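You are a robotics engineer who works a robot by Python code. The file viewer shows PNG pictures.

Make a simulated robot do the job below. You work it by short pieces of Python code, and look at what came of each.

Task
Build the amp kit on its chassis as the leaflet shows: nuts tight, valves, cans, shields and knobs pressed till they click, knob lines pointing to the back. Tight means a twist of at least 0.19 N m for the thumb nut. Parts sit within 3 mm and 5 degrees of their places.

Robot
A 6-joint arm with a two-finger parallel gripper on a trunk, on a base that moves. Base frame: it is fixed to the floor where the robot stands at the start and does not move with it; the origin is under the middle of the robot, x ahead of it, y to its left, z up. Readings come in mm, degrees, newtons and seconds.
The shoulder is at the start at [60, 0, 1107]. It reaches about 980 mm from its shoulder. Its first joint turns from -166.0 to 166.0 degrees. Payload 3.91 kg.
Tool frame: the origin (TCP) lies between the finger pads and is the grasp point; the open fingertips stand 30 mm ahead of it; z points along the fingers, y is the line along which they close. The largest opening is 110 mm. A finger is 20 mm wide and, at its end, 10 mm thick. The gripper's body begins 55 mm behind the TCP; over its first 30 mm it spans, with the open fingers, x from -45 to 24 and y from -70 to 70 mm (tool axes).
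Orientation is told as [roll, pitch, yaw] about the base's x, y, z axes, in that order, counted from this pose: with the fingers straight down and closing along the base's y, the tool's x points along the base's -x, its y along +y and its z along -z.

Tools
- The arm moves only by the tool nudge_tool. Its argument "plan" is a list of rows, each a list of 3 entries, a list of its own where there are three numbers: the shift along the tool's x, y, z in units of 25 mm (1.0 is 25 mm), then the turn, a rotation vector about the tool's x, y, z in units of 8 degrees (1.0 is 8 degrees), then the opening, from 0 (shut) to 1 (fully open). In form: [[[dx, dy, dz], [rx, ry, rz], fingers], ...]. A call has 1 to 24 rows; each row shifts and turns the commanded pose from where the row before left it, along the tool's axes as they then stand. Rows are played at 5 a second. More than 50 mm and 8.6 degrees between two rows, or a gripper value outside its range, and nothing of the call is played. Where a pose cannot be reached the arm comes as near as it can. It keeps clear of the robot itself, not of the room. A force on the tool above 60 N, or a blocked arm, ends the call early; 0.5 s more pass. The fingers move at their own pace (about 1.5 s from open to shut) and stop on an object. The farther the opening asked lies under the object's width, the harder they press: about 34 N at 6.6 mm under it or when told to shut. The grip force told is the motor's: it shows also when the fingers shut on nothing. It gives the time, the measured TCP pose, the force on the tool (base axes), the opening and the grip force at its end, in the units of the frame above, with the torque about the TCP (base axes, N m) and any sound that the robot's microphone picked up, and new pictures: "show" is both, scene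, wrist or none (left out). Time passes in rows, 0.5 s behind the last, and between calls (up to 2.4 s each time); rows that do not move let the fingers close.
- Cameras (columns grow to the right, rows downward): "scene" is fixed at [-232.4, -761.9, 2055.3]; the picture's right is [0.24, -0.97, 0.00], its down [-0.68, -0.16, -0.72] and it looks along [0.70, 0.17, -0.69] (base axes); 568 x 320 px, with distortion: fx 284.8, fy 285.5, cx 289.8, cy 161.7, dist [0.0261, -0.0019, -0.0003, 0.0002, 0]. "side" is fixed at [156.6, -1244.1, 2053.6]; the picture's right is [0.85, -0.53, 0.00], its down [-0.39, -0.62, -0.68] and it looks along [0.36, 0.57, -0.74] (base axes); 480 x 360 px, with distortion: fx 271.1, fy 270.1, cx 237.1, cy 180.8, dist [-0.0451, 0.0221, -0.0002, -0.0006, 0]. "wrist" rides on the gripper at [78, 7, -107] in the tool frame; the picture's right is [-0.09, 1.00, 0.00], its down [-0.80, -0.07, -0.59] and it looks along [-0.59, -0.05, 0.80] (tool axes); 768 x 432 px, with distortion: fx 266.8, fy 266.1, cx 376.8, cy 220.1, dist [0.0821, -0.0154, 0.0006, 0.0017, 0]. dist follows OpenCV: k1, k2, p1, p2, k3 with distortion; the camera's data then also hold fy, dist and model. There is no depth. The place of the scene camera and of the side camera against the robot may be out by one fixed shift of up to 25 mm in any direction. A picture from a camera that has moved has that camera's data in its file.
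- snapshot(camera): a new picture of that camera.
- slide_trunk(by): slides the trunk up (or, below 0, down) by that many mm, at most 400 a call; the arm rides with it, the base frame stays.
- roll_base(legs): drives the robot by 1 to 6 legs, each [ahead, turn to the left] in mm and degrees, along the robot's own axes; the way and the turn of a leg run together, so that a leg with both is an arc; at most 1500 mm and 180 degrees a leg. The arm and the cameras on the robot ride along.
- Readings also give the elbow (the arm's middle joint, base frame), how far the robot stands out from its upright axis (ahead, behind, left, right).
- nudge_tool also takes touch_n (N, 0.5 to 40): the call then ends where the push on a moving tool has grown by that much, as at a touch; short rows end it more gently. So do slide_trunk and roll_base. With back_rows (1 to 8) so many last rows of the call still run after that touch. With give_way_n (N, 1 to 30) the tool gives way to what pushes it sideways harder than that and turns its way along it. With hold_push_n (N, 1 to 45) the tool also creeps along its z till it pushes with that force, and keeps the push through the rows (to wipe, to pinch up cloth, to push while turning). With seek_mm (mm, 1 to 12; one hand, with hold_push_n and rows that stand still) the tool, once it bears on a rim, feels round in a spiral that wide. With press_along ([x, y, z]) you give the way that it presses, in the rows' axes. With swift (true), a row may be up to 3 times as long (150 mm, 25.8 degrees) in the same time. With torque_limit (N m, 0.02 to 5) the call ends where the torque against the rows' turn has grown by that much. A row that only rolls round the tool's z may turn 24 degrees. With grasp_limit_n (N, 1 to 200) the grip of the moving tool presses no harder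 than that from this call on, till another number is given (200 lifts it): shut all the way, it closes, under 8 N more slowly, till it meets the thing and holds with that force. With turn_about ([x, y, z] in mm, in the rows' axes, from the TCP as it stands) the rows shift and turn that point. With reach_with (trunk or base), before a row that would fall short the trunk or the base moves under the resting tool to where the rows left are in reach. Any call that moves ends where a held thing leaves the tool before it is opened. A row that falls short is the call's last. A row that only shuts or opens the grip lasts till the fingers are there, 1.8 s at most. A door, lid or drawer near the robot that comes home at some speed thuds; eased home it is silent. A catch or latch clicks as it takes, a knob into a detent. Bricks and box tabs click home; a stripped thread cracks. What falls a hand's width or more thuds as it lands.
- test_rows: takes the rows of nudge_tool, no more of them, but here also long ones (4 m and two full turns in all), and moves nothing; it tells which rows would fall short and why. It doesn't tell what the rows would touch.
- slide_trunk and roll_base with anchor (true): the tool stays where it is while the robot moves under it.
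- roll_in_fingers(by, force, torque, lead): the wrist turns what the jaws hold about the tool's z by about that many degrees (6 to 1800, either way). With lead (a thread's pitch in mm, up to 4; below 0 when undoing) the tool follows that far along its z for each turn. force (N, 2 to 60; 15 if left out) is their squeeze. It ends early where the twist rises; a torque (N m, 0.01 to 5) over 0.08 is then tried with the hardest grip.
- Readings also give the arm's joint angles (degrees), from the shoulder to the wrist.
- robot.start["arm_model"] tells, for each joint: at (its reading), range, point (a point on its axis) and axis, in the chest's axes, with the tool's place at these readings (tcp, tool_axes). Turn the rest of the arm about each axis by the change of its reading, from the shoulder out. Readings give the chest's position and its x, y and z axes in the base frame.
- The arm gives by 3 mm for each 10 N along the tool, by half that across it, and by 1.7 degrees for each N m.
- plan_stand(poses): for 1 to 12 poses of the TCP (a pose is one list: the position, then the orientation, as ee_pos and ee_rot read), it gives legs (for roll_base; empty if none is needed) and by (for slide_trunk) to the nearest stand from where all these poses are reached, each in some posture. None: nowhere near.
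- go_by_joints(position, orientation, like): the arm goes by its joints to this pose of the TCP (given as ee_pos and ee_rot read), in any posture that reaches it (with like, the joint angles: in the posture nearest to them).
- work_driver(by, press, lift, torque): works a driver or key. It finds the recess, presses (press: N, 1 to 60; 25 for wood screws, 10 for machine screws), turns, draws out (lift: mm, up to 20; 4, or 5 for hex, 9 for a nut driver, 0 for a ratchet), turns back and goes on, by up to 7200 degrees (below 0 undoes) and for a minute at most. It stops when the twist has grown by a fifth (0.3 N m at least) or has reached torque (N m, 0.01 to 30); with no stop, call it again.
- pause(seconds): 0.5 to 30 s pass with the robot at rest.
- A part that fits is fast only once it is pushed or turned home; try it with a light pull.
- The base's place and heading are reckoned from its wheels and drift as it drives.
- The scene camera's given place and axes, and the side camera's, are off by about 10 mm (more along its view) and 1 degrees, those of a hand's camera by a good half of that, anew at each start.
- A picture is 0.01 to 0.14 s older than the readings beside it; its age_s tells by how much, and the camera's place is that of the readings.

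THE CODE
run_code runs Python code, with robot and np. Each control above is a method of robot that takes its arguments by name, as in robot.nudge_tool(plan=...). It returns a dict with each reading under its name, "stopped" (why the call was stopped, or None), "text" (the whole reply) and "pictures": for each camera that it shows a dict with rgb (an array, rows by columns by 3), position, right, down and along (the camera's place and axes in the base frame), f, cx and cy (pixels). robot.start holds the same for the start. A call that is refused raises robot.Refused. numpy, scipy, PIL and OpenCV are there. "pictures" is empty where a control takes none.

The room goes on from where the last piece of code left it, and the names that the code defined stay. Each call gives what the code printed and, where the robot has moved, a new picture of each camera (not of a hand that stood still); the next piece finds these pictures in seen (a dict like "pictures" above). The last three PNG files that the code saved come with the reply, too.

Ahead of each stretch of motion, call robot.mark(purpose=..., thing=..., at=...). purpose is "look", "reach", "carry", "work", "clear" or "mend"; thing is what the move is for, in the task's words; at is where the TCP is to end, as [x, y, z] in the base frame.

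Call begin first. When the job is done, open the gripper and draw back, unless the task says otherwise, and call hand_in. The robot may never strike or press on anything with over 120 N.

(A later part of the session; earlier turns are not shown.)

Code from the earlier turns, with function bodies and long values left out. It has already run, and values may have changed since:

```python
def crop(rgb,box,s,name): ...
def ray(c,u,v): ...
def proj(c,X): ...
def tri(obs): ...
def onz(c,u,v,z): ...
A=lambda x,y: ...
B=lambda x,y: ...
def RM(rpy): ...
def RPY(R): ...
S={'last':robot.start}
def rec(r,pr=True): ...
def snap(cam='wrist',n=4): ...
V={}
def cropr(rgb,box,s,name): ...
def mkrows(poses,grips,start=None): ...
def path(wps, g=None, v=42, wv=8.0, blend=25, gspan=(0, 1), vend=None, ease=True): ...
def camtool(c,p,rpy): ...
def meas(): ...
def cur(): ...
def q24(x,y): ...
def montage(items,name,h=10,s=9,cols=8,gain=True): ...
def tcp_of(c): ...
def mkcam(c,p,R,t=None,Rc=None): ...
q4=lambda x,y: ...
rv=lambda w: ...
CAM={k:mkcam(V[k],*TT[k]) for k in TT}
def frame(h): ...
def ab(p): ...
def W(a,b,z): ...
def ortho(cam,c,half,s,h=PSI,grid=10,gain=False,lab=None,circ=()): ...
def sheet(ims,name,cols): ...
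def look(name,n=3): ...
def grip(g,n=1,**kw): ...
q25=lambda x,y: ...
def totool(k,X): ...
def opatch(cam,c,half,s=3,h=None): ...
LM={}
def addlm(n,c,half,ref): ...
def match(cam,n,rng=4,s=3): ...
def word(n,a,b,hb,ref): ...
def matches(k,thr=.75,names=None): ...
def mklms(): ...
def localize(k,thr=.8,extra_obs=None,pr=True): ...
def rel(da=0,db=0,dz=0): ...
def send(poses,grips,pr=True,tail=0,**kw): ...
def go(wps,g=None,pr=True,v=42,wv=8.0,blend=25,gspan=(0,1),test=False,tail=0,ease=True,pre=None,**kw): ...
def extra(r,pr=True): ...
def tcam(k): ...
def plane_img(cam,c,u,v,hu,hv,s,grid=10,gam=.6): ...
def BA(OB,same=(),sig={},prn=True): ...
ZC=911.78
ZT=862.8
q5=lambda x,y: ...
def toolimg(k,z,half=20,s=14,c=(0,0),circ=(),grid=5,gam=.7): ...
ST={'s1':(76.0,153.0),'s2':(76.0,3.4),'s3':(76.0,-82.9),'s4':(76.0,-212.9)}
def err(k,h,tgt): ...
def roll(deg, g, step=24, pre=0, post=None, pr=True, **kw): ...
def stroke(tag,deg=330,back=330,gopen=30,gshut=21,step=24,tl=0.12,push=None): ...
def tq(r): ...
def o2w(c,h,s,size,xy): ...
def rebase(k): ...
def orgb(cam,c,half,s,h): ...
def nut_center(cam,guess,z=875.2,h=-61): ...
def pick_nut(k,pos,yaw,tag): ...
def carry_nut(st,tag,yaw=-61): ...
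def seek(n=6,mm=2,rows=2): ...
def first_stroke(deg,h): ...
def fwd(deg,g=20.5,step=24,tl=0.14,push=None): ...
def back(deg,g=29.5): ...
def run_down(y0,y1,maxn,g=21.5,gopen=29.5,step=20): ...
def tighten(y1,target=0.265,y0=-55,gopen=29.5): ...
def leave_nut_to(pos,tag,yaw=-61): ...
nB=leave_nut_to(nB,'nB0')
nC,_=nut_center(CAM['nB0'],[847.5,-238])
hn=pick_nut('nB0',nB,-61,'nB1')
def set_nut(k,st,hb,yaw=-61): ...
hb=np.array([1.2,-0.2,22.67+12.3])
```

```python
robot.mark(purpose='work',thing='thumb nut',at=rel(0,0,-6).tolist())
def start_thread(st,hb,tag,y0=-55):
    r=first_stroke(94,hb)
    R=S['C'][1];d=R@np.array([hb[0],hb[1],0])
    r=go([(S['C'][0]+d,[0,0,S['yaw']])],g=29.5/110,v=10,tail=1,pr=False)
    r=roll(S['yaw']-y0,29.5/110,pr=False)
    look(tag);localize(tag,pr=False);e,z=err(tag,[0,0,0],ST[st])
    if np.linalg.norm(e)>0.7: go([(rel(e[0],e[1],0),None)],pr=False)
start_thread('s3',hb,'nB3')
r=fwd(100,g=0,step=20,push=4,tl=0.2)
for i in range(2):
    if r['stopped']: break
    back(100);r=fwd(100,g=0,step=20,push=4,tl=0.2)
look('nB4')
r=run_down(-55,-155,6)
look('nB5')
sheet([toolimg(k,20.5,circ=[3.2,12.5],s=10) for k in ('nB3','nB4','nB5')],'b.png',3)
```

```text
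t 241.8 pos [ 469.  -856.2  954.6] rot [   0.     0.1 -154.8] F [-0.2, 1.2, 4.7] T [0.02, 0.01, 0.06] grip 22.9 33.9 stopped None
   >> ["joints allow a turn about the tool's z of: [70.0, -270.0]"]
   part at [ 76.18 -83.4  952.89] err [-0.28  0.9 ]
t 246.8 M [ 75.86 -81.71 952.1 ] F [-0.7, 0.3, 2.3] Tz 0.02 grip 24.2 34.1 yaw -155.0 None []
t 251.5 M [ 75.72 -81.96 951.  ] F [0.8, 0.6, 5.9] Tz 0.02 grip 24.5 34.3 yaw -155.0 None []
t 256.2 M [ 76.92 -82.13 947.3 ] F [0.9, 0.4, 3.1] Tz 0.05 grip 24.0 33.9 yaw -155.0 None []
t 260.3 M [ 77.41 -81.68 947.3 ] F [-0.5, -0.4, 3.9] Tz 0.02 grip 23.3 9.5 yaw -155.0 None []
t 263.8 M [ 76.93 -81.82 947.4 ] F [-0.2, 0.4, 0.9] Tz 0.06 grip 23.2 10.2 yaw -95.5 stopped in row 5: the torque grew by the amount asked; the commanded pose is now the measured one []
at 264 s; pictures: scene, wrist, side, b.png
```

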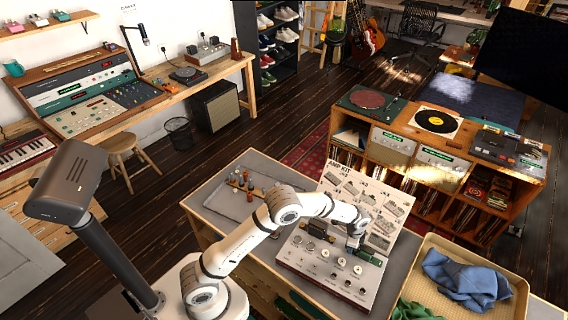

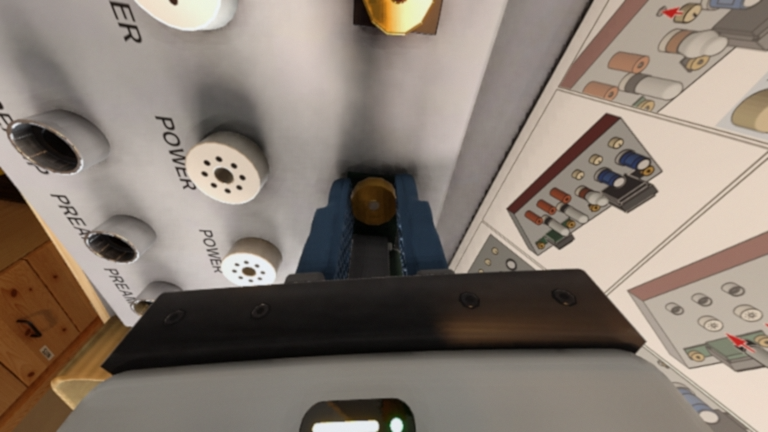

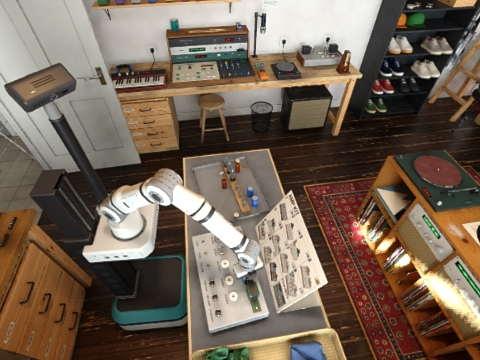

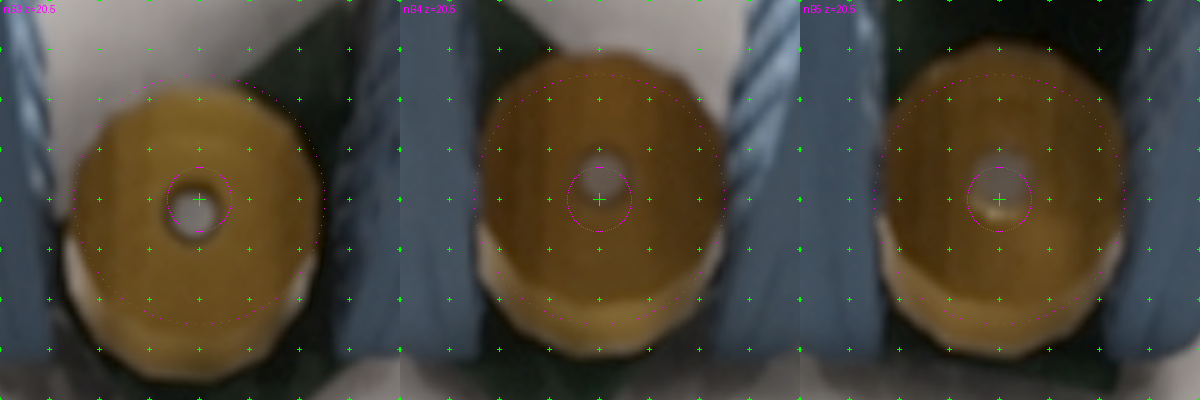

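```python
def run_to_seat(total,y0=-55,y1=-155,g=21.5,gopen=29.5,step=20):
    while total<2100:
        if S['yaw']<y1+25: back(y0-S['yaw'],gopen)
        ya=S['yaw'];r=fwd(S['yaw']-y1,g=g,step=step,tl=0.15);d=ya-S['yaw'];total+=d
        if r['stopped'] and (total>1300 or d<15):
            print('total',total)
            if tighten(y1,gopen=gopen): return True
    return False
ok=run_to_seat(534);print(ok)
look('nB6')
sheet([toolimg(k,20.5,circ=[3.2,12.5],s=10) for k in ('nB6',)],'b.png',1)
```

```text
t 265.2 M [ 77.44 -81.77 947.4 ] F [-1.2, -0.1, 1.5] Tz 0.04 grip 23.2 10.4 yaw -155.0 None []
t 268.9 M [ 75.28 -81.15 948.3 ] F [-0.7, 1.0, 0.4] Tz 0.04 grip 23.3 10.0 yaw -155.0 None []
t 272.8 M [ 76.37 -82.4  948.6 ] F [0.0, 0.9, 1.2] Tz -0.03 grip 23.2 10.2 yaw -155.0 None []
t 276.5 M [ 76.   -81.46 948.6 ] F [-0.9, 1.5, 0.7] Tz 0.0 grip 23.5 10.1 yaw -155.0 None []
t 280.6 M [ 76.64 -81.9  949.2 ] F [-0.3, -0.4, -0.3] Tz 0.04 grip 23.4 10.5 yaw -155.0 None []
t 284.6 M [ 76.48 -82.05 949.1 ] F [-0.4, 2.7, 0.8] Tz 0.06 grip 23.4 10.3 yaw -155.0 None []
t 288.7 M [ 76.48 -82.05 949.1 ] F [-0.9, 0.3, 0.6] Tz 0.01 grip 23.4 10.0 yaw -155.0 None []
t 292.7 M [ 76.34 -82.3  948.2 ] F [-0.9, 0.0, 0.6] Tz 0.03 grip 23.3 9.9 yaw -155.0 None []
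t 296.5 M [ 76.38 -81.35 947.9 ] F [-0.1, -2.2, 1.5] Tz 0.01 grip 23.2 9.4 yaw -155.0 None []
t 300.3 M [ 76.64 -82.94 947.5 ] F [-0.4, 0.7, 0.4] Tz 0.05 grip 23.2 10.2 yaw -155.0 None []
t 304.3 M [ 76.46 -83.41 947.5 ] F [-1.6, -2.0, 1.1] Tz -0.02 grip 23.3 9.6 yaw -127.6 stopped in row 6: the torque grew by the amount asked; the commanded pose is now the measured one []
total 1566.1
twist [0.21, 0.26, 0.3] yaw -134.6 M [ 76.4  -83.22 947.4 ]
True
at 307 s; pictures: scene, wrist, side, b.png
```

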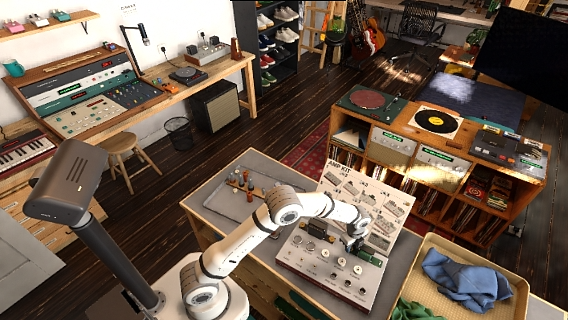

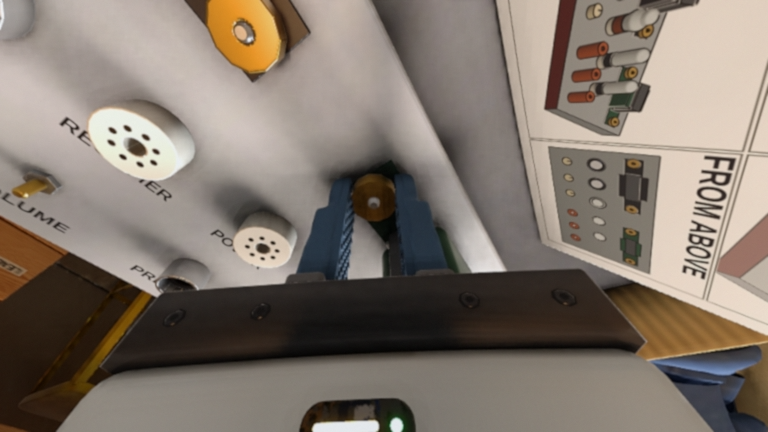

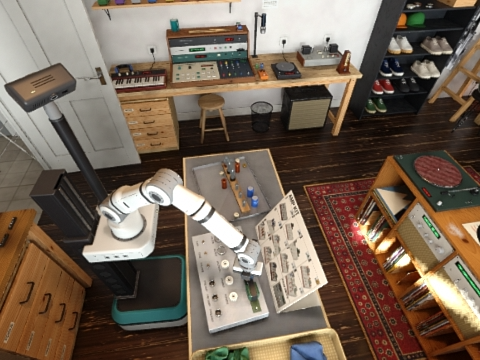

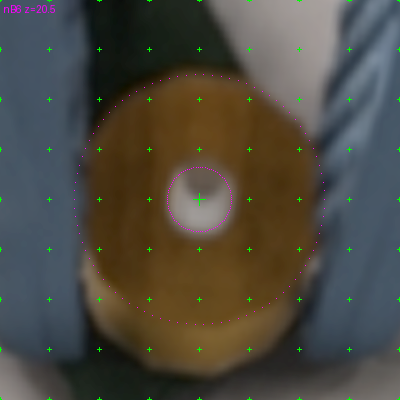

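```python
sheet([ortho(CAM['nB0'],[nC[0],nC[1],z],(45,60),5,-61,grid=10,gain=.7) for z in (864,878)],'a.png',2)
print(robot.plan_stand(poses=[[847,-238,896,0,0,-61],[847,-238,1050,0,0,-61],[833,-181,900,0,0,-61],[833,-181,1030,0,0,-61]])['text'])
```

```text
legs: [[0.0, -90.0], [-300.0, 0.0], [0.0, 90.0]]
by: 0.0
at 307 s; pictures: scene, wrist, side, a.png
```

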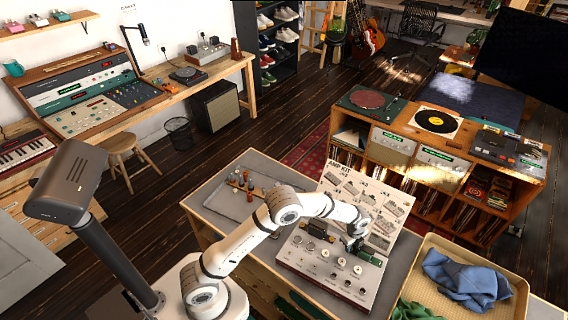

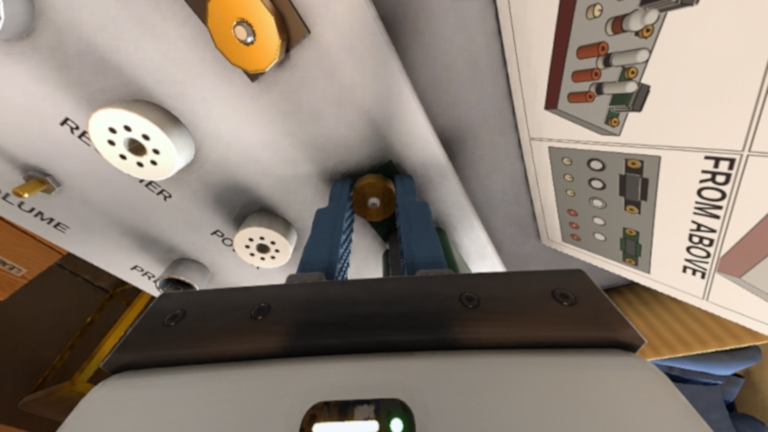

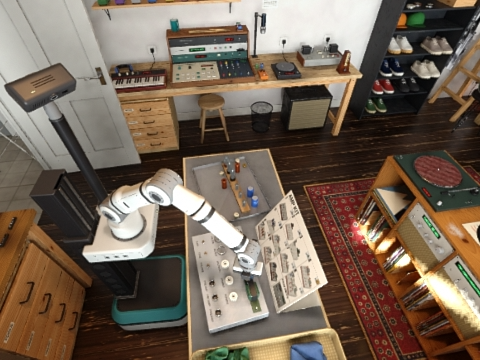

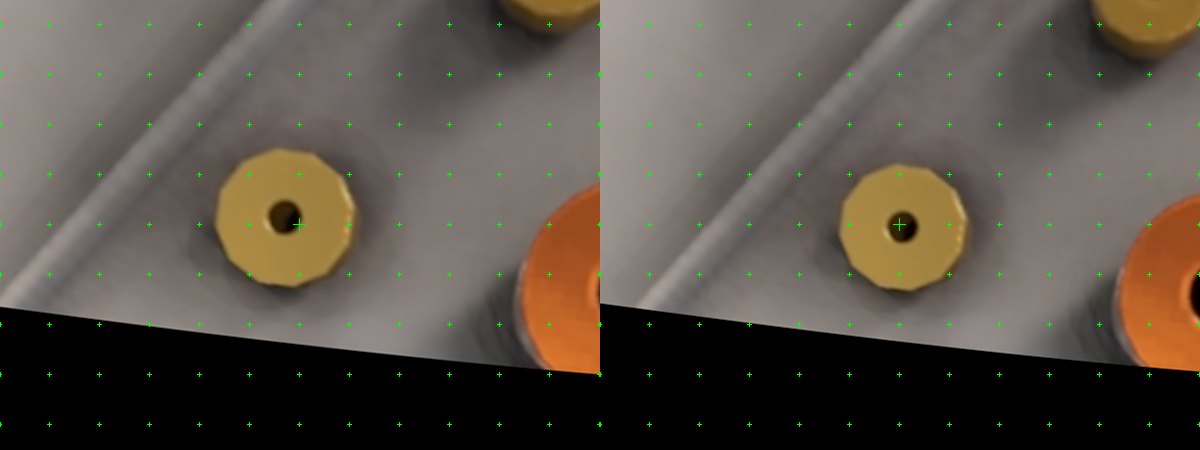

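```python
print(tri([(CAM['C'],*q24(105,240)),(CAM['D'],*q24(706,47))]))
def test(wps):
    poses=[(np.array(p,float),RM(o)) for p,o in wps];rows=mkrows(poses,[0.3]*len(poses),start=meas());print(robot.test_rows(plan=rows)['text'])
p=meas()[0]
test([(np.r_[p[:2],1030],[0,0,-130]),([800,-330,1030],[0,0,-40]),([847,-238,990],[0,0,-35]),([847,-238,896],[0,0,-35]),([847,-238,1030],[0,0,-35]),([833,-181,1000],[0,0,-35]),([833,-181,900],[0,0,-35])])
```

```text
(array([ 756.64, -188.2 ,  941.66]), [1.3, 1.3])
every row is in reach
at 307 s; pictures: scene, wrist, side
```

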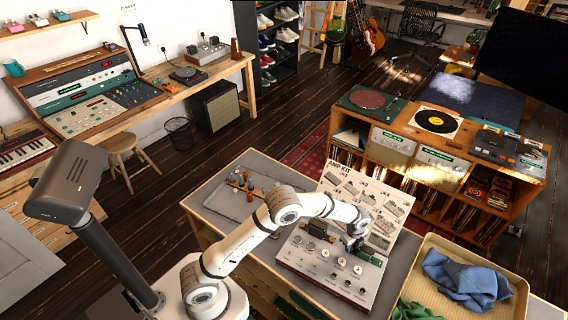

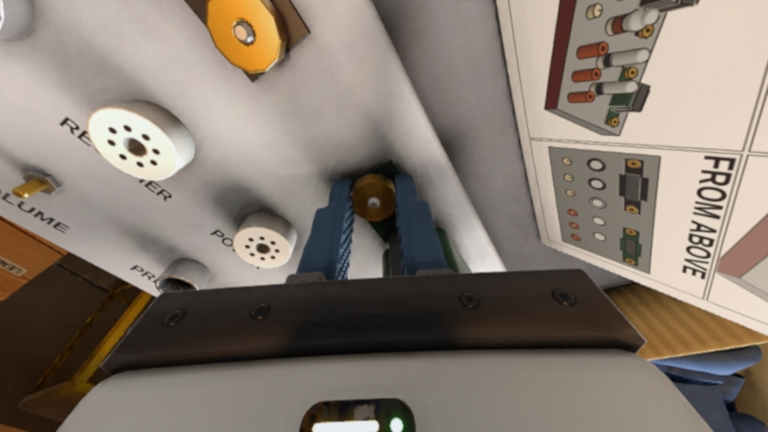

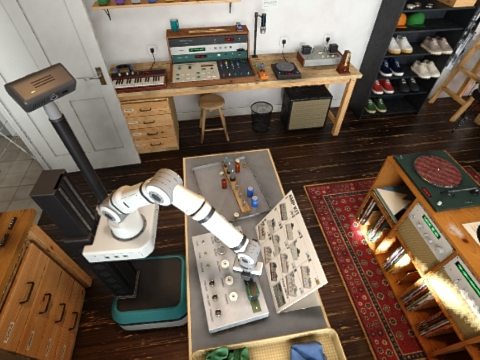

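```python
robot.mark(purpose='clear',thing='thumb nut',at=(meas()[0]+[0,0,70]).tolist())
r=grip(30/110);S['C']=meas()
pn=np.r_[nC[:2],ZT+33.5]
robot.mark(purpose='reach',thing='thumb nut',at=pn.tolist())
p=S['C'][0]
r=go([(np.r_[p[:2],1045],None),([640,-580,1045],[0,0,-85]),(np.r_[pn[:2],1005],[0,0,-35]),(pn+[0,0,30],None)],g=38/110,gspan=(.25,1),blend=25)
look('nC0');nC,s_=nut_center(CAM['nC0'],pn,h=-35);print(nC,s_)
cropr(V['nC0']['rgb'],(0,0,768,290),1.8,'a.png')
```

```text
t 307.2 pos [ 470.7 -855.6  947.4] rot [  -0.1   -0.2 -134.6] F [0.7, 0.4, 1.0] T [0.01, 0.0, -0.02] grip 29.7 0.1 stopped None
   >> ['mean force: [-0.34, 0.28, 0.85]', "joints allow a turn about the tool's z of: [90.0, -250.0]"]
t 312.2 pos [ 846.6 -235.5  930.9] rot [  0.4   0.2 -35.2] F [0.1, -0.3, -0.5] T [0.01, -0.01, 0.03] grip 38.0 0.0 stopped None
   M-C [-0.63  2.15  4.6 ] [ 0.44 -0.07 -0.2 ] M ab [264.6  617.09 930.9 ]
   >> ["joints allow a turn about the tool's z of: [120.0, -210.0]"]
[ 847.24 -238.19  875.2 ] -42.4178787650547
at 312 s; pictures: scene, wrist, side, a.png
```

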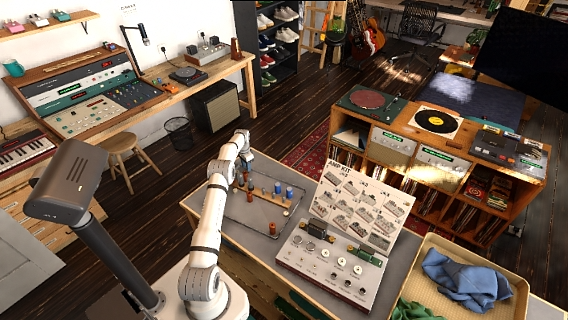

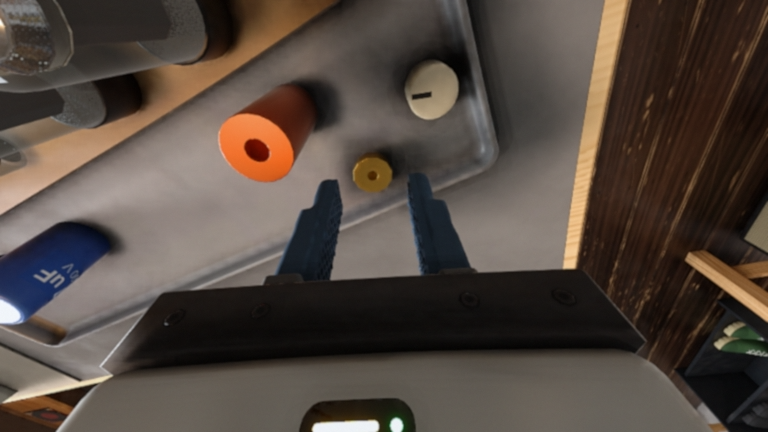

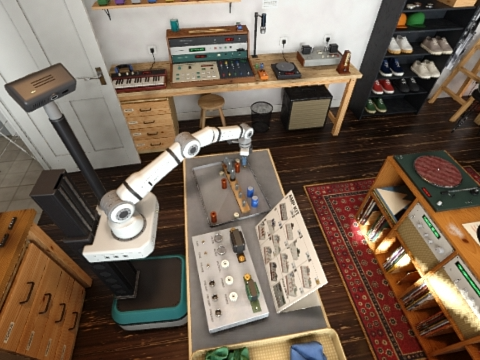

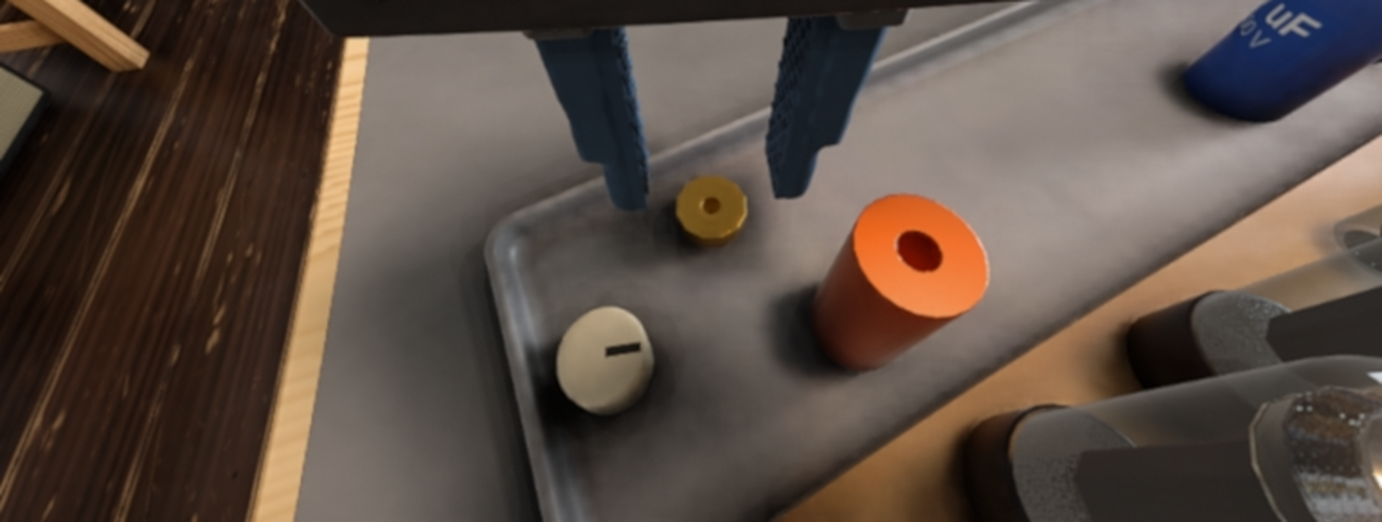

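```python
pb=o2w([760,-370,874.5],-22,2.8,(728,1456),(590,519));o,d=ray(CAM['C'],*proj(CAM['C'],pb)[0]);pb=o+d*(878-o[2])/d[2]
pt=o2w([760,-370,874.5],-22,2.8,(728,1456),(332,312));o,d=ray(CAM['C'],*proj(CAM['C'],pt)[0])
s_=np.linalg.norm(pb[:2]-o[:2])/np.linalg.norm(d[:2]);ztip=(o+d*s_)[2];print('power valve base',pb,'tip z at most',ztip)
if ztip<980:
    hn=pick_nut('nC0',nC,-35,'nC1')
    p=S['C'][0];tg=W(*ST['s4'],990)
    robot.mark(purpose='carry',thing='thumb nut',at=W(*ST['s4'],954).tolist())
    r=go([(np.r_[p[:2],1015],None),([640,-580,1050],None),(np.r_[tg[:2],1045],[0,0,-61]),(tg,None)],blend=25)
    look('nC2');localize('nC2')
    sheet([toolimg('nC2',hn[2],circ=[3.2,12.5],s=10)]+[ortho(CAM['nC2'],W(*ST['s4'],z),20,10,grid=5,circ=[3],gain=.6) for z in (ZC+2,ZC+18.5)],'b.png',3)
```

```text
power valve base [ 724.7  -304.98  878.  ] tip z at most 973.8821583938417
t 314.1 pos [ 847.4 -238.1  896.1] rot [ -0.3   0.2 -35. ] F [0.0, -0.4, 0.5] T [-0.02, 0.02, 0.03] grip 23.8 34.4 stopped None
   >> ['mean force: [-0.26, 0.34, -0.28]', "joints allow a turn about the tool's z of: [120.0, -210.0]"]
nut in tool [ 0.98 -0.14 19.71]
t 319.4 pos [ 438.5 -978.7 1038.9] rot [ -0.1   0.  -60.5] F [-0.5, 0.1, -0.4] T [0.03, 0.02, -0.02] grip 23.8 34.5 stopped None
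t 320.2 pos [ 435.2 -982.3  991.8] rot [ -0.3  -0.1 -61. ] F [-0.2, 0.0, -1.0] T [0.0, 0.01, 0.03] grip 23.8 33.6 stopped None
   M-C [ 1.27 -2.38  1.8 ] [-0.23  0.21 -0.  ] M ab [  77.88 -214.83  991.8 ]
   >> ["joints allow a turn about the tool's z of: [170.0, -170.0]"]
no landmarks
at 320 s; pictures: scene, wrist, side, b.png
```

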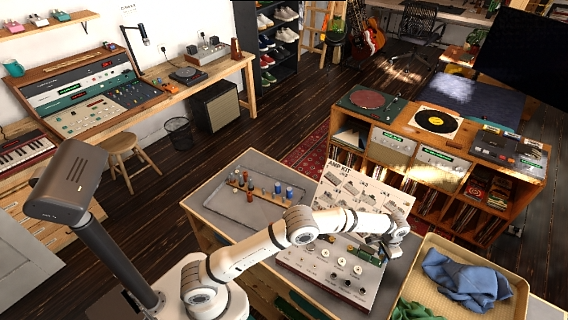

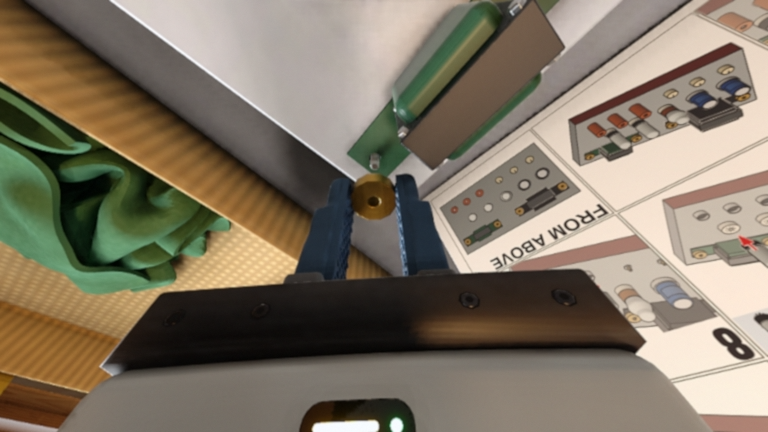

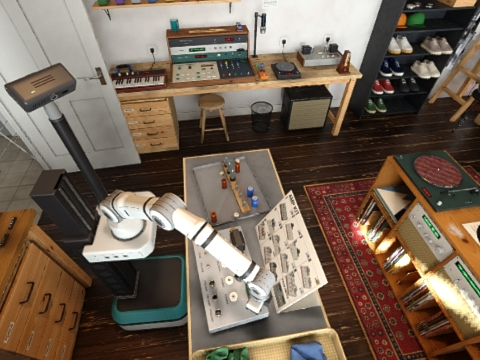

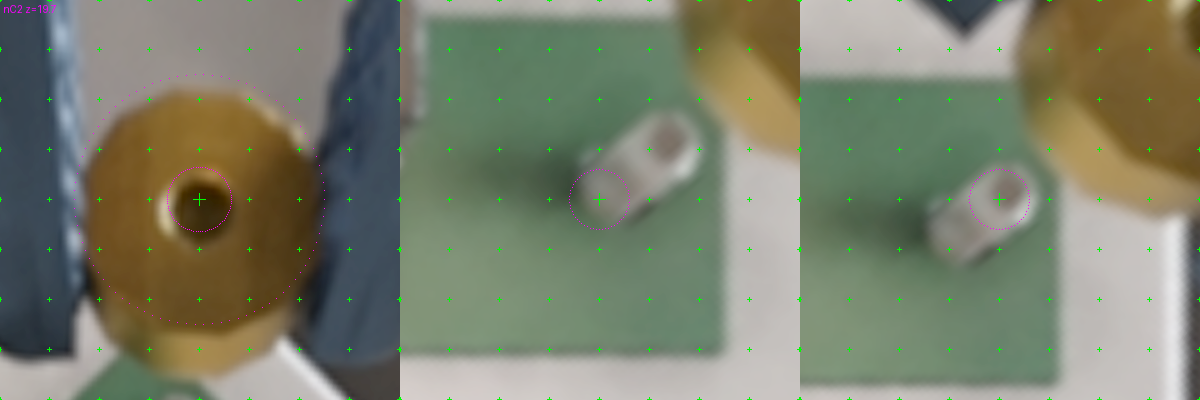

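```python
ST['s4']=(76.6,-213.7)
addlm('gpc',W(60.6,-225.2,ZC+2),(5,5),'nC2');addlm('gcc',W(87,-180.5,968.5),(6,6),'nC2');addlm('gcd',W(65,-180.5,968.5),(6,6),'nC2');addlm('gbell',W(58,-128,955),(8,8),'nC2')
del LM['gbell']
hb=np.array([1.0,-0.15,19.71+12.3])
z=set_nut('nC2','s4',hb)
print({n:(round(m[1],2),np.round(m[2],1).tolist()) for n,m in matches('nC2a',.5).items()})
sheet([toolimg('nC2b',hn[2],circ=[3.2,12.5],s=10)],'b.png',1)
```

```text
part at [  76.36 -213.39  934.19] err [ 0.24 -0.31]
t 323.3 pos [ 434.2 -980.1  952.8] rot [ -0.2  -0.2 -61. ] F [2.4, 1.3, 1.0] T [0.01, -0.08, -0.03] grip 23.7 33.5 stopped stopped in row 7: the force on the tool changed by as much as was asked; the commanded pose now lies on the row's line, as far along as the tool got
   M-C [-0.84  1.92  0.  ] [-0.27  0.08 -0.  ] M ab [  76.31 -213.    952.8 ]
   >> ["joints allow a turn about the tool's z of: [170.0, -170.0]"]
   part at [  76.25 -213.49  920.9 ] err [ 0.35 -0.21]
{'gpc': (0.81, [-0.1, 0.3]), 'gcc': (0.64, [2.3, -0.6]), 'gcd': (0.89, [0.0, -0.0])}
at 323 s; pictures: scene, wrist, side, b.png
```

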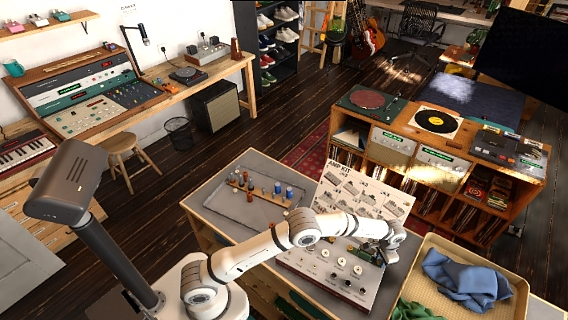

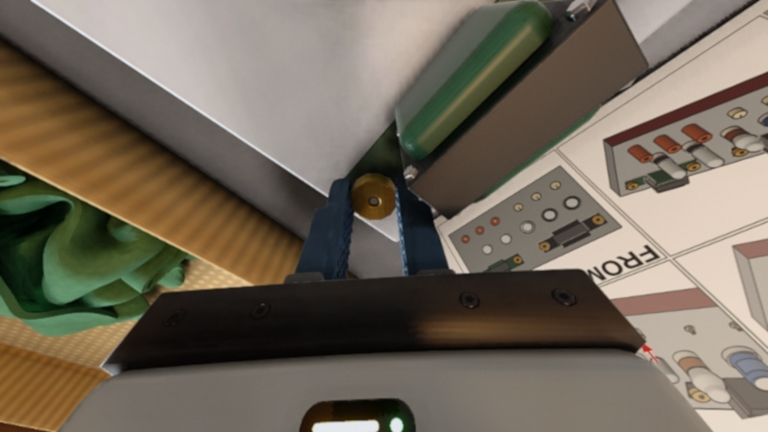

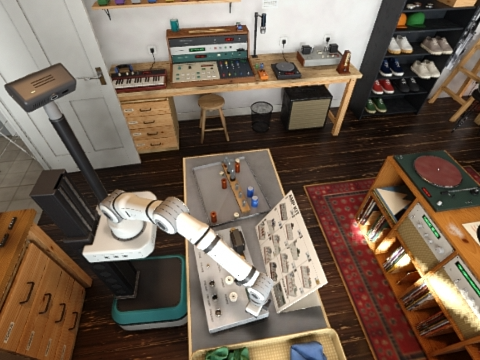

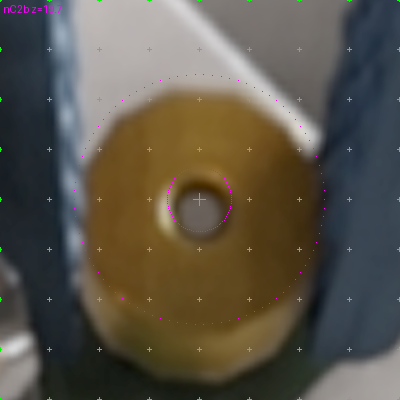

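```python
Xb,e=tri([A(1297,490),B(975,1135)]);print('basket rim',Xb,ab(Xb),e)
robot.mark(purpose='work',thing='thumb nut',at=rel(0,0,-5).tolist())
r=first_stroke(94,hb)
R=S['C'][1];d=R@np.array([hb[0],hb[1],0])
r=go([(S['C'][0]+d,[0,0,S['yaw']])],g=29.5/110,v=10,tail=1)
look('nC3')
r=roll(-95,29.5/110)
look('nC4');localize('nC4')
sheet([toolimg(k,20,circ=[3.2,12.5],s=10) for k in ('nC3','nC4')],'b.png',2)
```

```text
basket rim [  609.46 -1207.3    918.82] [ 307.99 -382.28  918.82] [1.5, 1.5]
t 326.2 pos [ 433.8 -980.3  952.9] rot [   0.2    0.  -154.5] F [4.0, 2.3, 4.2] T [0.13, -0.2, 0.01] grip 22.9 34.1 stopped None
   >> ["joints allow a turn about the tool's z of: [80.0, -260.0]"]
t 327.1 pos [ 432.7 -979.1  949.8] rot [  -0.4   -0.2 -154.9] F [0.0, -0.3, 0.2] T [-0.02, 0.02, 0.01] grip 29.6 0.1 stopped None
   M-C [-1.94  0.63 -3.1 ] [ 0.28  0.35 -0.4 ] M ab [  74.59 -212.46  949.8 ]
   >> ["joints allow a turn about the tool's z of: [80.0, -260.0]"]
t 328.4 pos [ 433.5 -978.7  949.2] rot [ -0.2   0.1 -59.7] F [-0.1, -0.9, 0.2] T [0.04, -0.01, -0.01] grip 29.6 0.1 stopped None
   yaw -59.5 j7 -3.1 M ab [  75.24 -211.85  949.2 ]
   >> ["joints allow a turn about the tool's z of: [170.0, -170.0]"]
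no landmarks
at 328 s; pictures: scene, wrist, side, b.png
```

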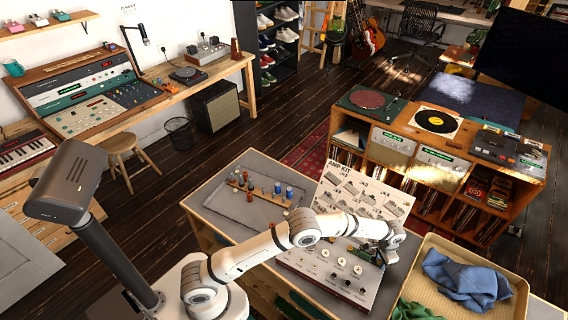

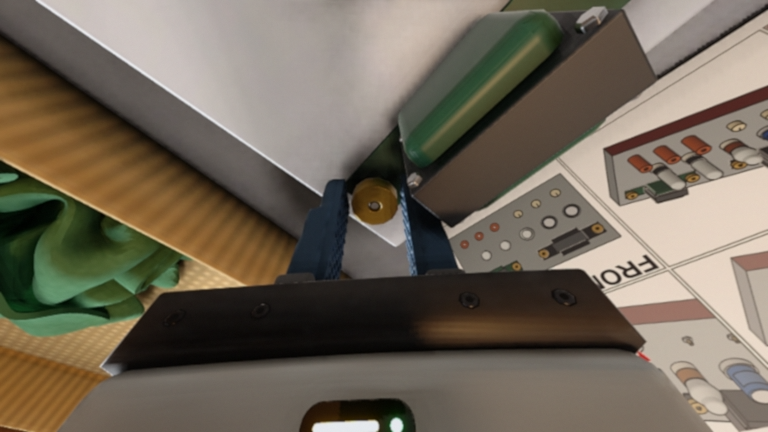

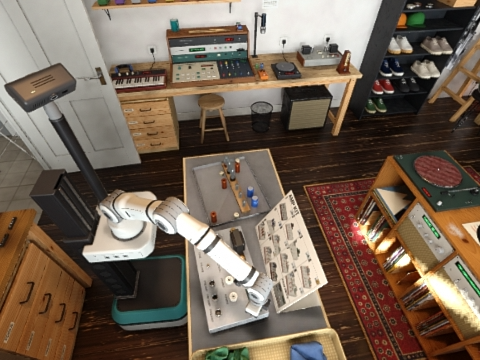

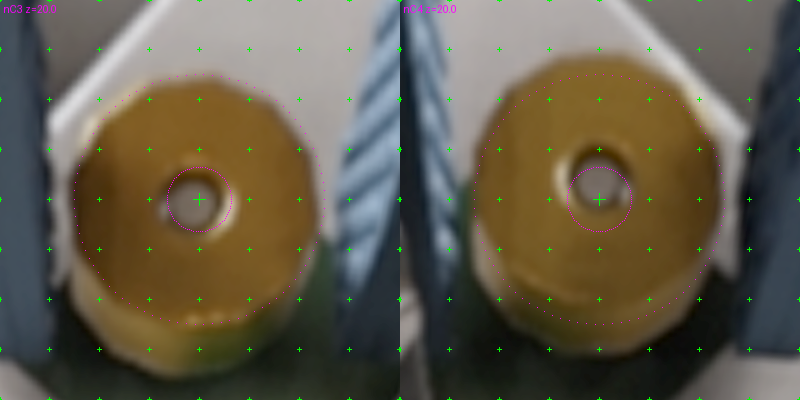

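```python
r=go([(rel(1.0,-0.9,1.0),None)],pr=False)
r=roll(S['yaw']-100,29.5/110,pr=False)
look('nC5')
r=fwd(320,g=0,step=22,push=4,tl=0.22);tot=94+100-S['yaw']
look('nC6')
sheet([toolimg(k,20,circ=[3.2,12.5],s=10) for k in ('nC5','nC6')],'b.png',2)
```

```text
t 335.2 M [  76.83 -212.64  949.9 ] F [4.1, 1.0, 2.5] Tz 0.03 grip 24.0 34.3 yaw -220.0 None []
at 335 s; pictures: scene, wrist, side, b.png
```

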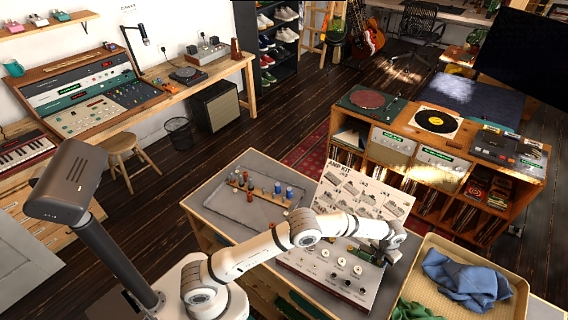

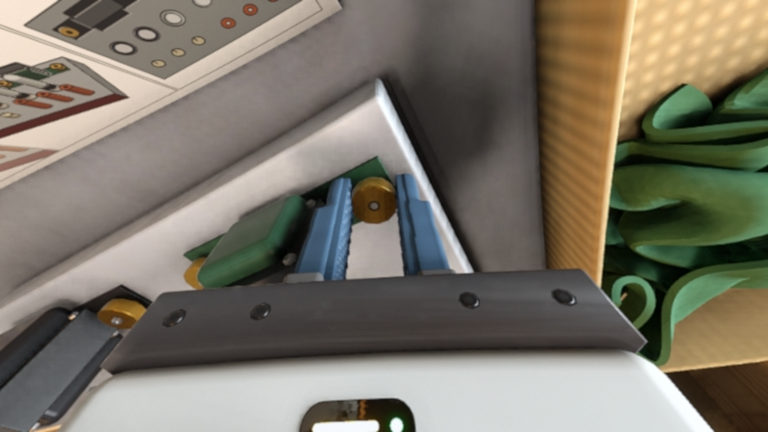

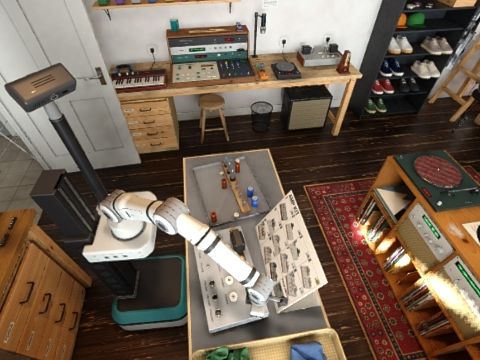

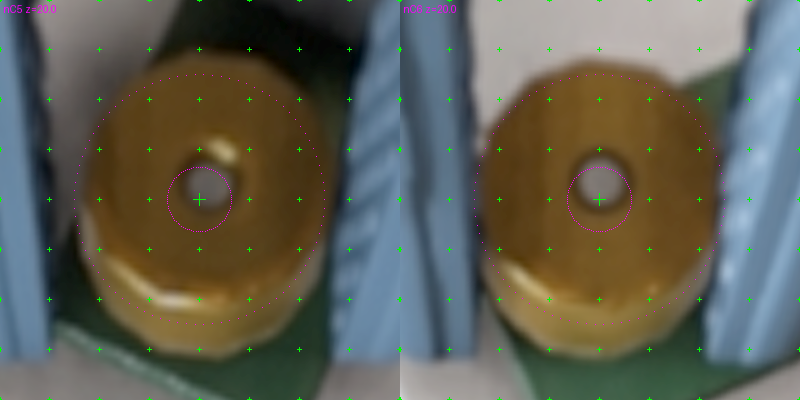

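```python
S['g']=29.5/110
r=go([(rel(0.8,0.3,0),None)],g=29.5/110,pr=False)
ok=run_to_seat(tot,y0=100,y1=-220,step=20);print(ok)
look('nC7')
sheet([toolimg(k,20.5,circ=[3.2,12.5],s=10) for k in ('nC7',)],'b.png',1)
```

```text
t 344.4 M [  77.42 -212.16  948.1 ] F [1.2, 4.0, -0.7] Tz -0.01 grip 23.4 10.5 yaw -220.0 None []
t 352.2 M [  75.92 -213.11  949.7 ] F [0.6, 0.6, -0.9] Tz -0.01 grip 23.5 9.3 yaw -220.0 None []
t 360.0 M [  77.31 -212.5   949.3 ] F [-0.4, 2.6, -0.3] Tz 0.05 grip 23.3 8.7 yaw -220.0 None []
t 365.9 M [  76.82 -211.91  948.3 ] F [1.6, 2.0, 0.0] Tz 0.07 grip 23.8 9.9 yaw -0.6 stopped in row 8: the torque grew by the amount asked; the commanded pose is now the measured one []
total 1474.6
twist [0.21, 0.27, 0.29] yaw -7.600000000000001 M [  76.82 -211.91  948.3 ]
True
at 368 s; pictures: scene, wrist, side, b.png
```

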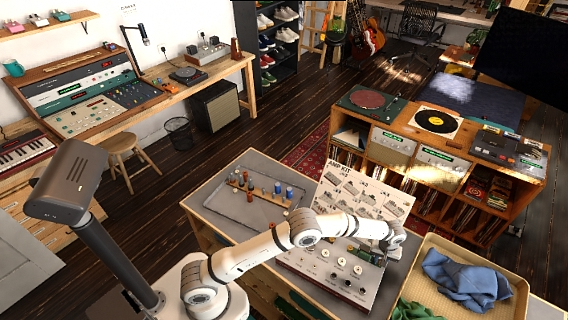

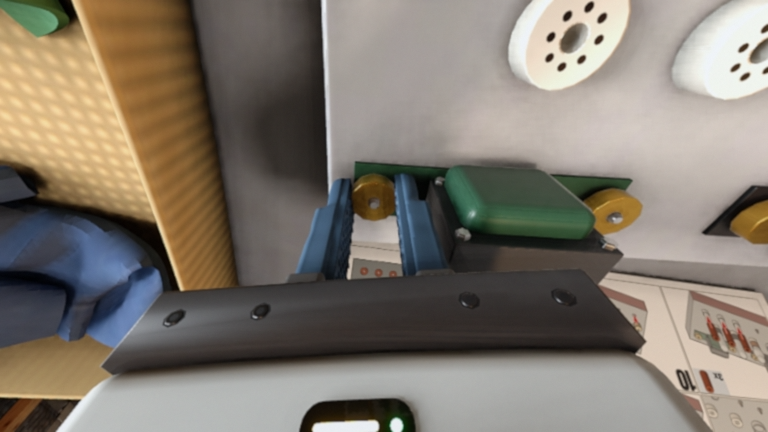

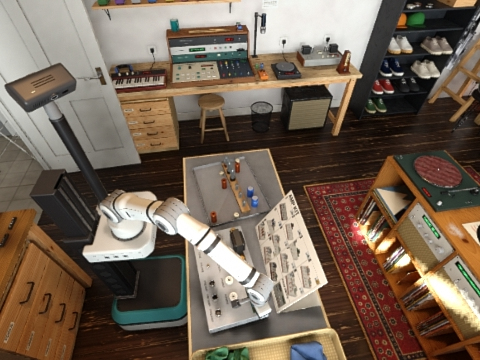

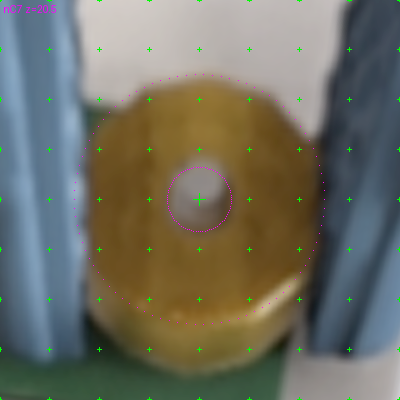

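```python
print(S['last']['contact_force'],S['last']['ft_torque'])
for n in ('gpc','gcc','gcd'): LM.pop(n,None)
c2=tri([(CAM['C'],*q24(965,80)),(CAM['n0'],*q25(187,515)),(CAM['m2'],*q25(50,8))]);c1=tri([(CAM['C'],*q24(827,97)),(CAM['g0'],*q24(326,132))]);print(c1,c2)
ims=[ortho(CAM[k],c[0],25,7,-16,grid=5,circ=[17.5],lab=k) for k,c in (('C',c1),('g0',c1),('C',c2),('n0',c2))]
ims+=[ortho(CAM[k],W(0,b,z),25,7,grid=5,circ=[18,21],lab=k,gain=.8) for b in (136,71) for k,z in (('A',923.8),('B',923.8),('n3',923.8),('n8',923.8))]
sheet(ims,'a.png',4)
```

```text
[2.7, 0.7, -0.1] [-0.06, -0.04, 0.29]
(array([ 750.35, -448.67,  924.34]), [0.3, 0.3]) (array([ 731.78, -514.06,  926.28]), [2.3, 1.7, 3.4])
at 368 s; pictures: a.png
```

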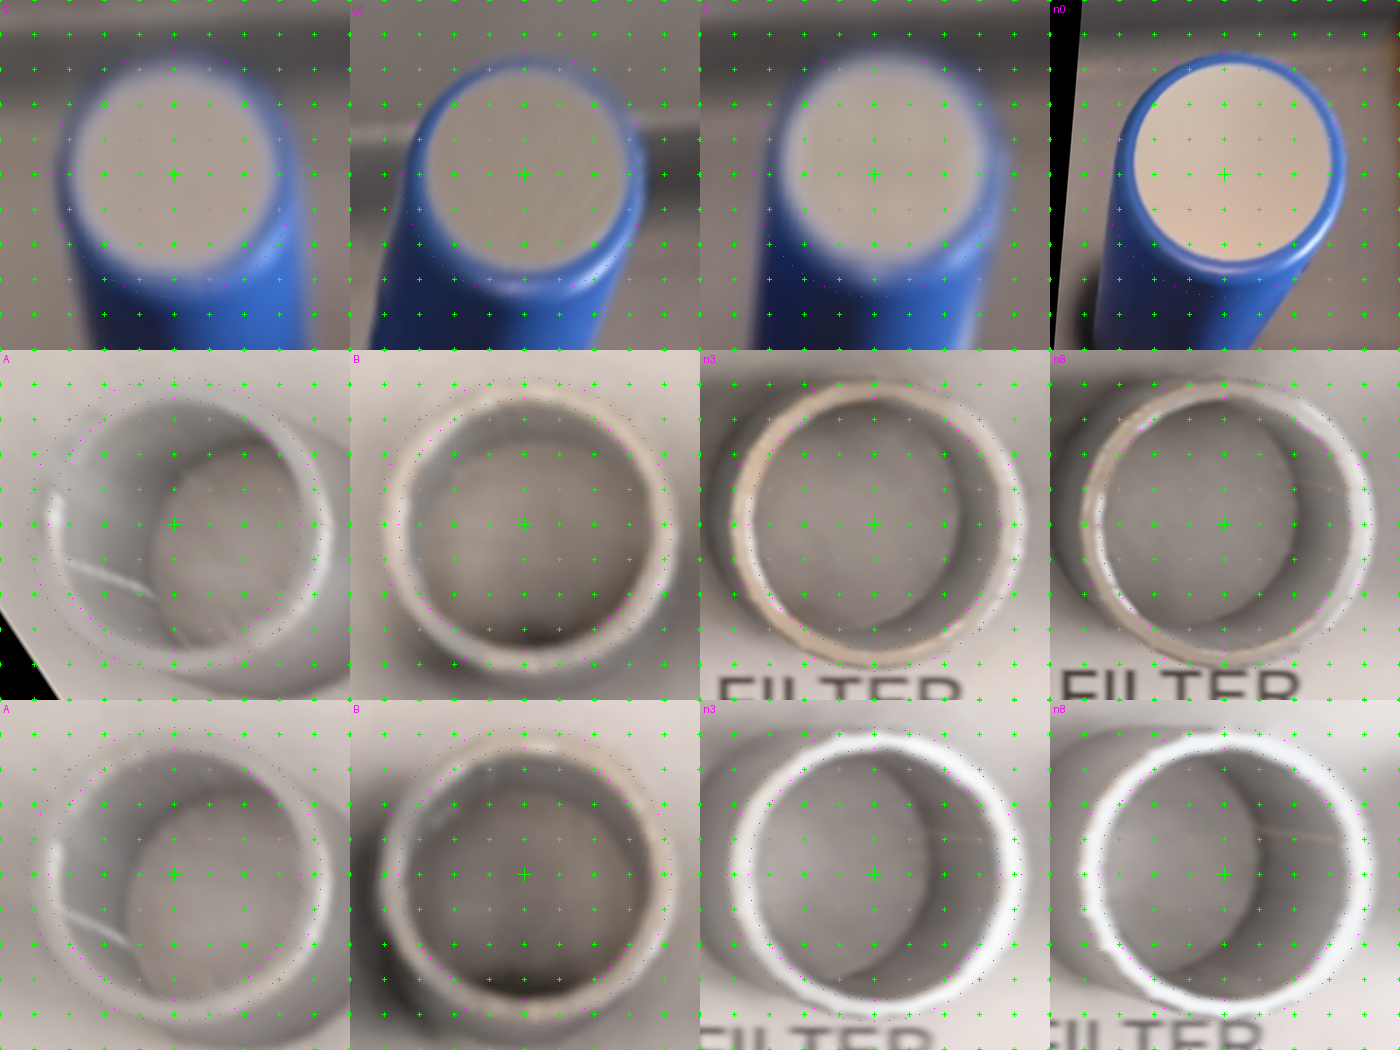

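```python
from scipy.ndimage import map_coordinates,gaussian_filter
from scipy.optimize import minimize
def fit_circle(cam,c,r,rng=5,ang=None,ax=None,sign=0,ch=None):
    a,b=ax if ax is not None else (np.array([1.,0,0]),np.array([0,1.,0]))
    th=np.radians(np.arange(0,360,5.) if ang is None else ang);U=np.cos(th)[:,None]*a+np.sin(th)[:,None]*b
    img=cam['rgb'].astype(float);c=np.array(c,float)
    def sc(x,w=.6):
        p=c+x[0]*a+x[1]*b;uv=proj(cam,np.vstack([p+U*(x[2]-w),p+U*(x[2]+w)]))
        v=np.stack([map_coordinates(img[...,k],[uv[:,1],uv[:,0]],order=1) for k in range(3)],1);d=v[:len(U)]-v[len(U):]
        g=np.linalg.norm(d,axis=1) if ch is None else (d@np.array(ch,float)).clip(0)
        return np.sqrt(g+1).mean()
    G=np.arange(-rng,rng+.01,.5);best=max(((sc([i,j,r],.8),i,j) for i in G for j in G))
    s=minimize(lambda x:-sc(x)+.3*(x[2]-r)**2,[best[1],best[2],r],method='Nelder-Mead',options=dict(xatol=.02,fatol=1e-4,initial_simplex=np.array([best[1],best[2],r])+np.vstack([np.zeros(3),.4*np.eye(3)])))
    return c+s.x[0]*a+s.x[1]*b,s.x[2],-s.fun
for k in ('B','n3','n8','A'):
    print(k,[ab(fit_circle(CAM[k],W(0,b,923.2),17.9,2)[0]) for b in (135.5,70.5)])
print(fit_circle(CAM['n0'],[733,-515,924.3],14.5,ch=[1,.5,0]),fit_circle(CAM['C'],[733,-515,924.3],14.5,ch=[1,.5,0]),fit_circle(CAM['g0'],[750,-448,924.3],14.5,ch=[1,.5,0]))
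robot.mark(purpose='clear',thing='thumb nut',at=(meas()[0]+[0,0,70]).tolist())
r=grip(28.5/110);S['C']=meas()
pc=np.array([733.3,-515.3,919])
robot.mark(purpose='reach',thing='can',at=pc.tolist())
p=S['C'][0]
r=go([(np.r_[p[:2],1045],None),(np.r_[pc[:2],1045],[0,0,-15]),(pc+[0,0,50],None)],g=50/110,gspan=(.25,1),blend=25)
look('c0');q=fit_circle(CAM['c0'],[pc[0],pc[1],924.3],14.5,ch=[1,.5,0]);print(q)
sheet([ortho(CAM['c0'],q[0],25,7,-15,grid=5,circ=[q[1],17.5])],'b.png',1)
```

```text
B [array([ -0.04, 135.45, 923.2 ]), array([ -0.01,  70.37, 923.2 ])]
n3 [array([  0.01, 135.35, 923.2 ]), array([ -0.09,  70.1 , 923.2 ])]
n8 [array([  0.01, 135.3 , 923.2 ]), array([ -0.11,  70.17, 923.2 ])]
A [array([ -0.24, 135.35, 923.2 ]), array([ -0.18,  70.31, 923.2 ])]
(array([ 734.43, -516.5 ,  924.3 ]), np.float64(14.369079308955275), np.float64(12.642128172752148)) (array([ 735.18, -516.63,  924.3 ]), np.float64(14.641718190670925), np.float64(6.747184511402961)) (array([ 750.91, -448.98,  924.3 ]), np.float64(14.524585923115277), np.float64(7.496926755401774))
t 368.9 pos [ 433.7 -979.   947.8] rot [ 0.4 -0.1 -7.5] F [-0.9, 0.4, 0.0] T [0.0, -0.01, -0.04] grip 28.0 0.2 stopped None
   >> ['mean force: [0.94, 0.48, -0.4]', "joints allow a turn about the tool's z of: [220.0, -110.0]"]
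t 373.2 pos [ 733.9 -518.   968.2] rot [  0.1   0.5 -15.3] F [-0.1, 0.0, -0.2] T [-0.01, -0.01, -0.02] grip 50.0 0.0 stopped None
   M-C [ 0.6 -2.7 -0.8] [ 0.23  0.46 -0.3 ] M ab [235.19 314.37 968.2 ]
   >> ["joints allow a turn about the tool's z of: [170.0, -170.0]"]
(array([ 734.96, -516.97,  924.3 ]), np.float64(14.581833850391394), np.float64(9.107365469229563))
at 373 s; pictures: scene, wrist, side, b.png
```

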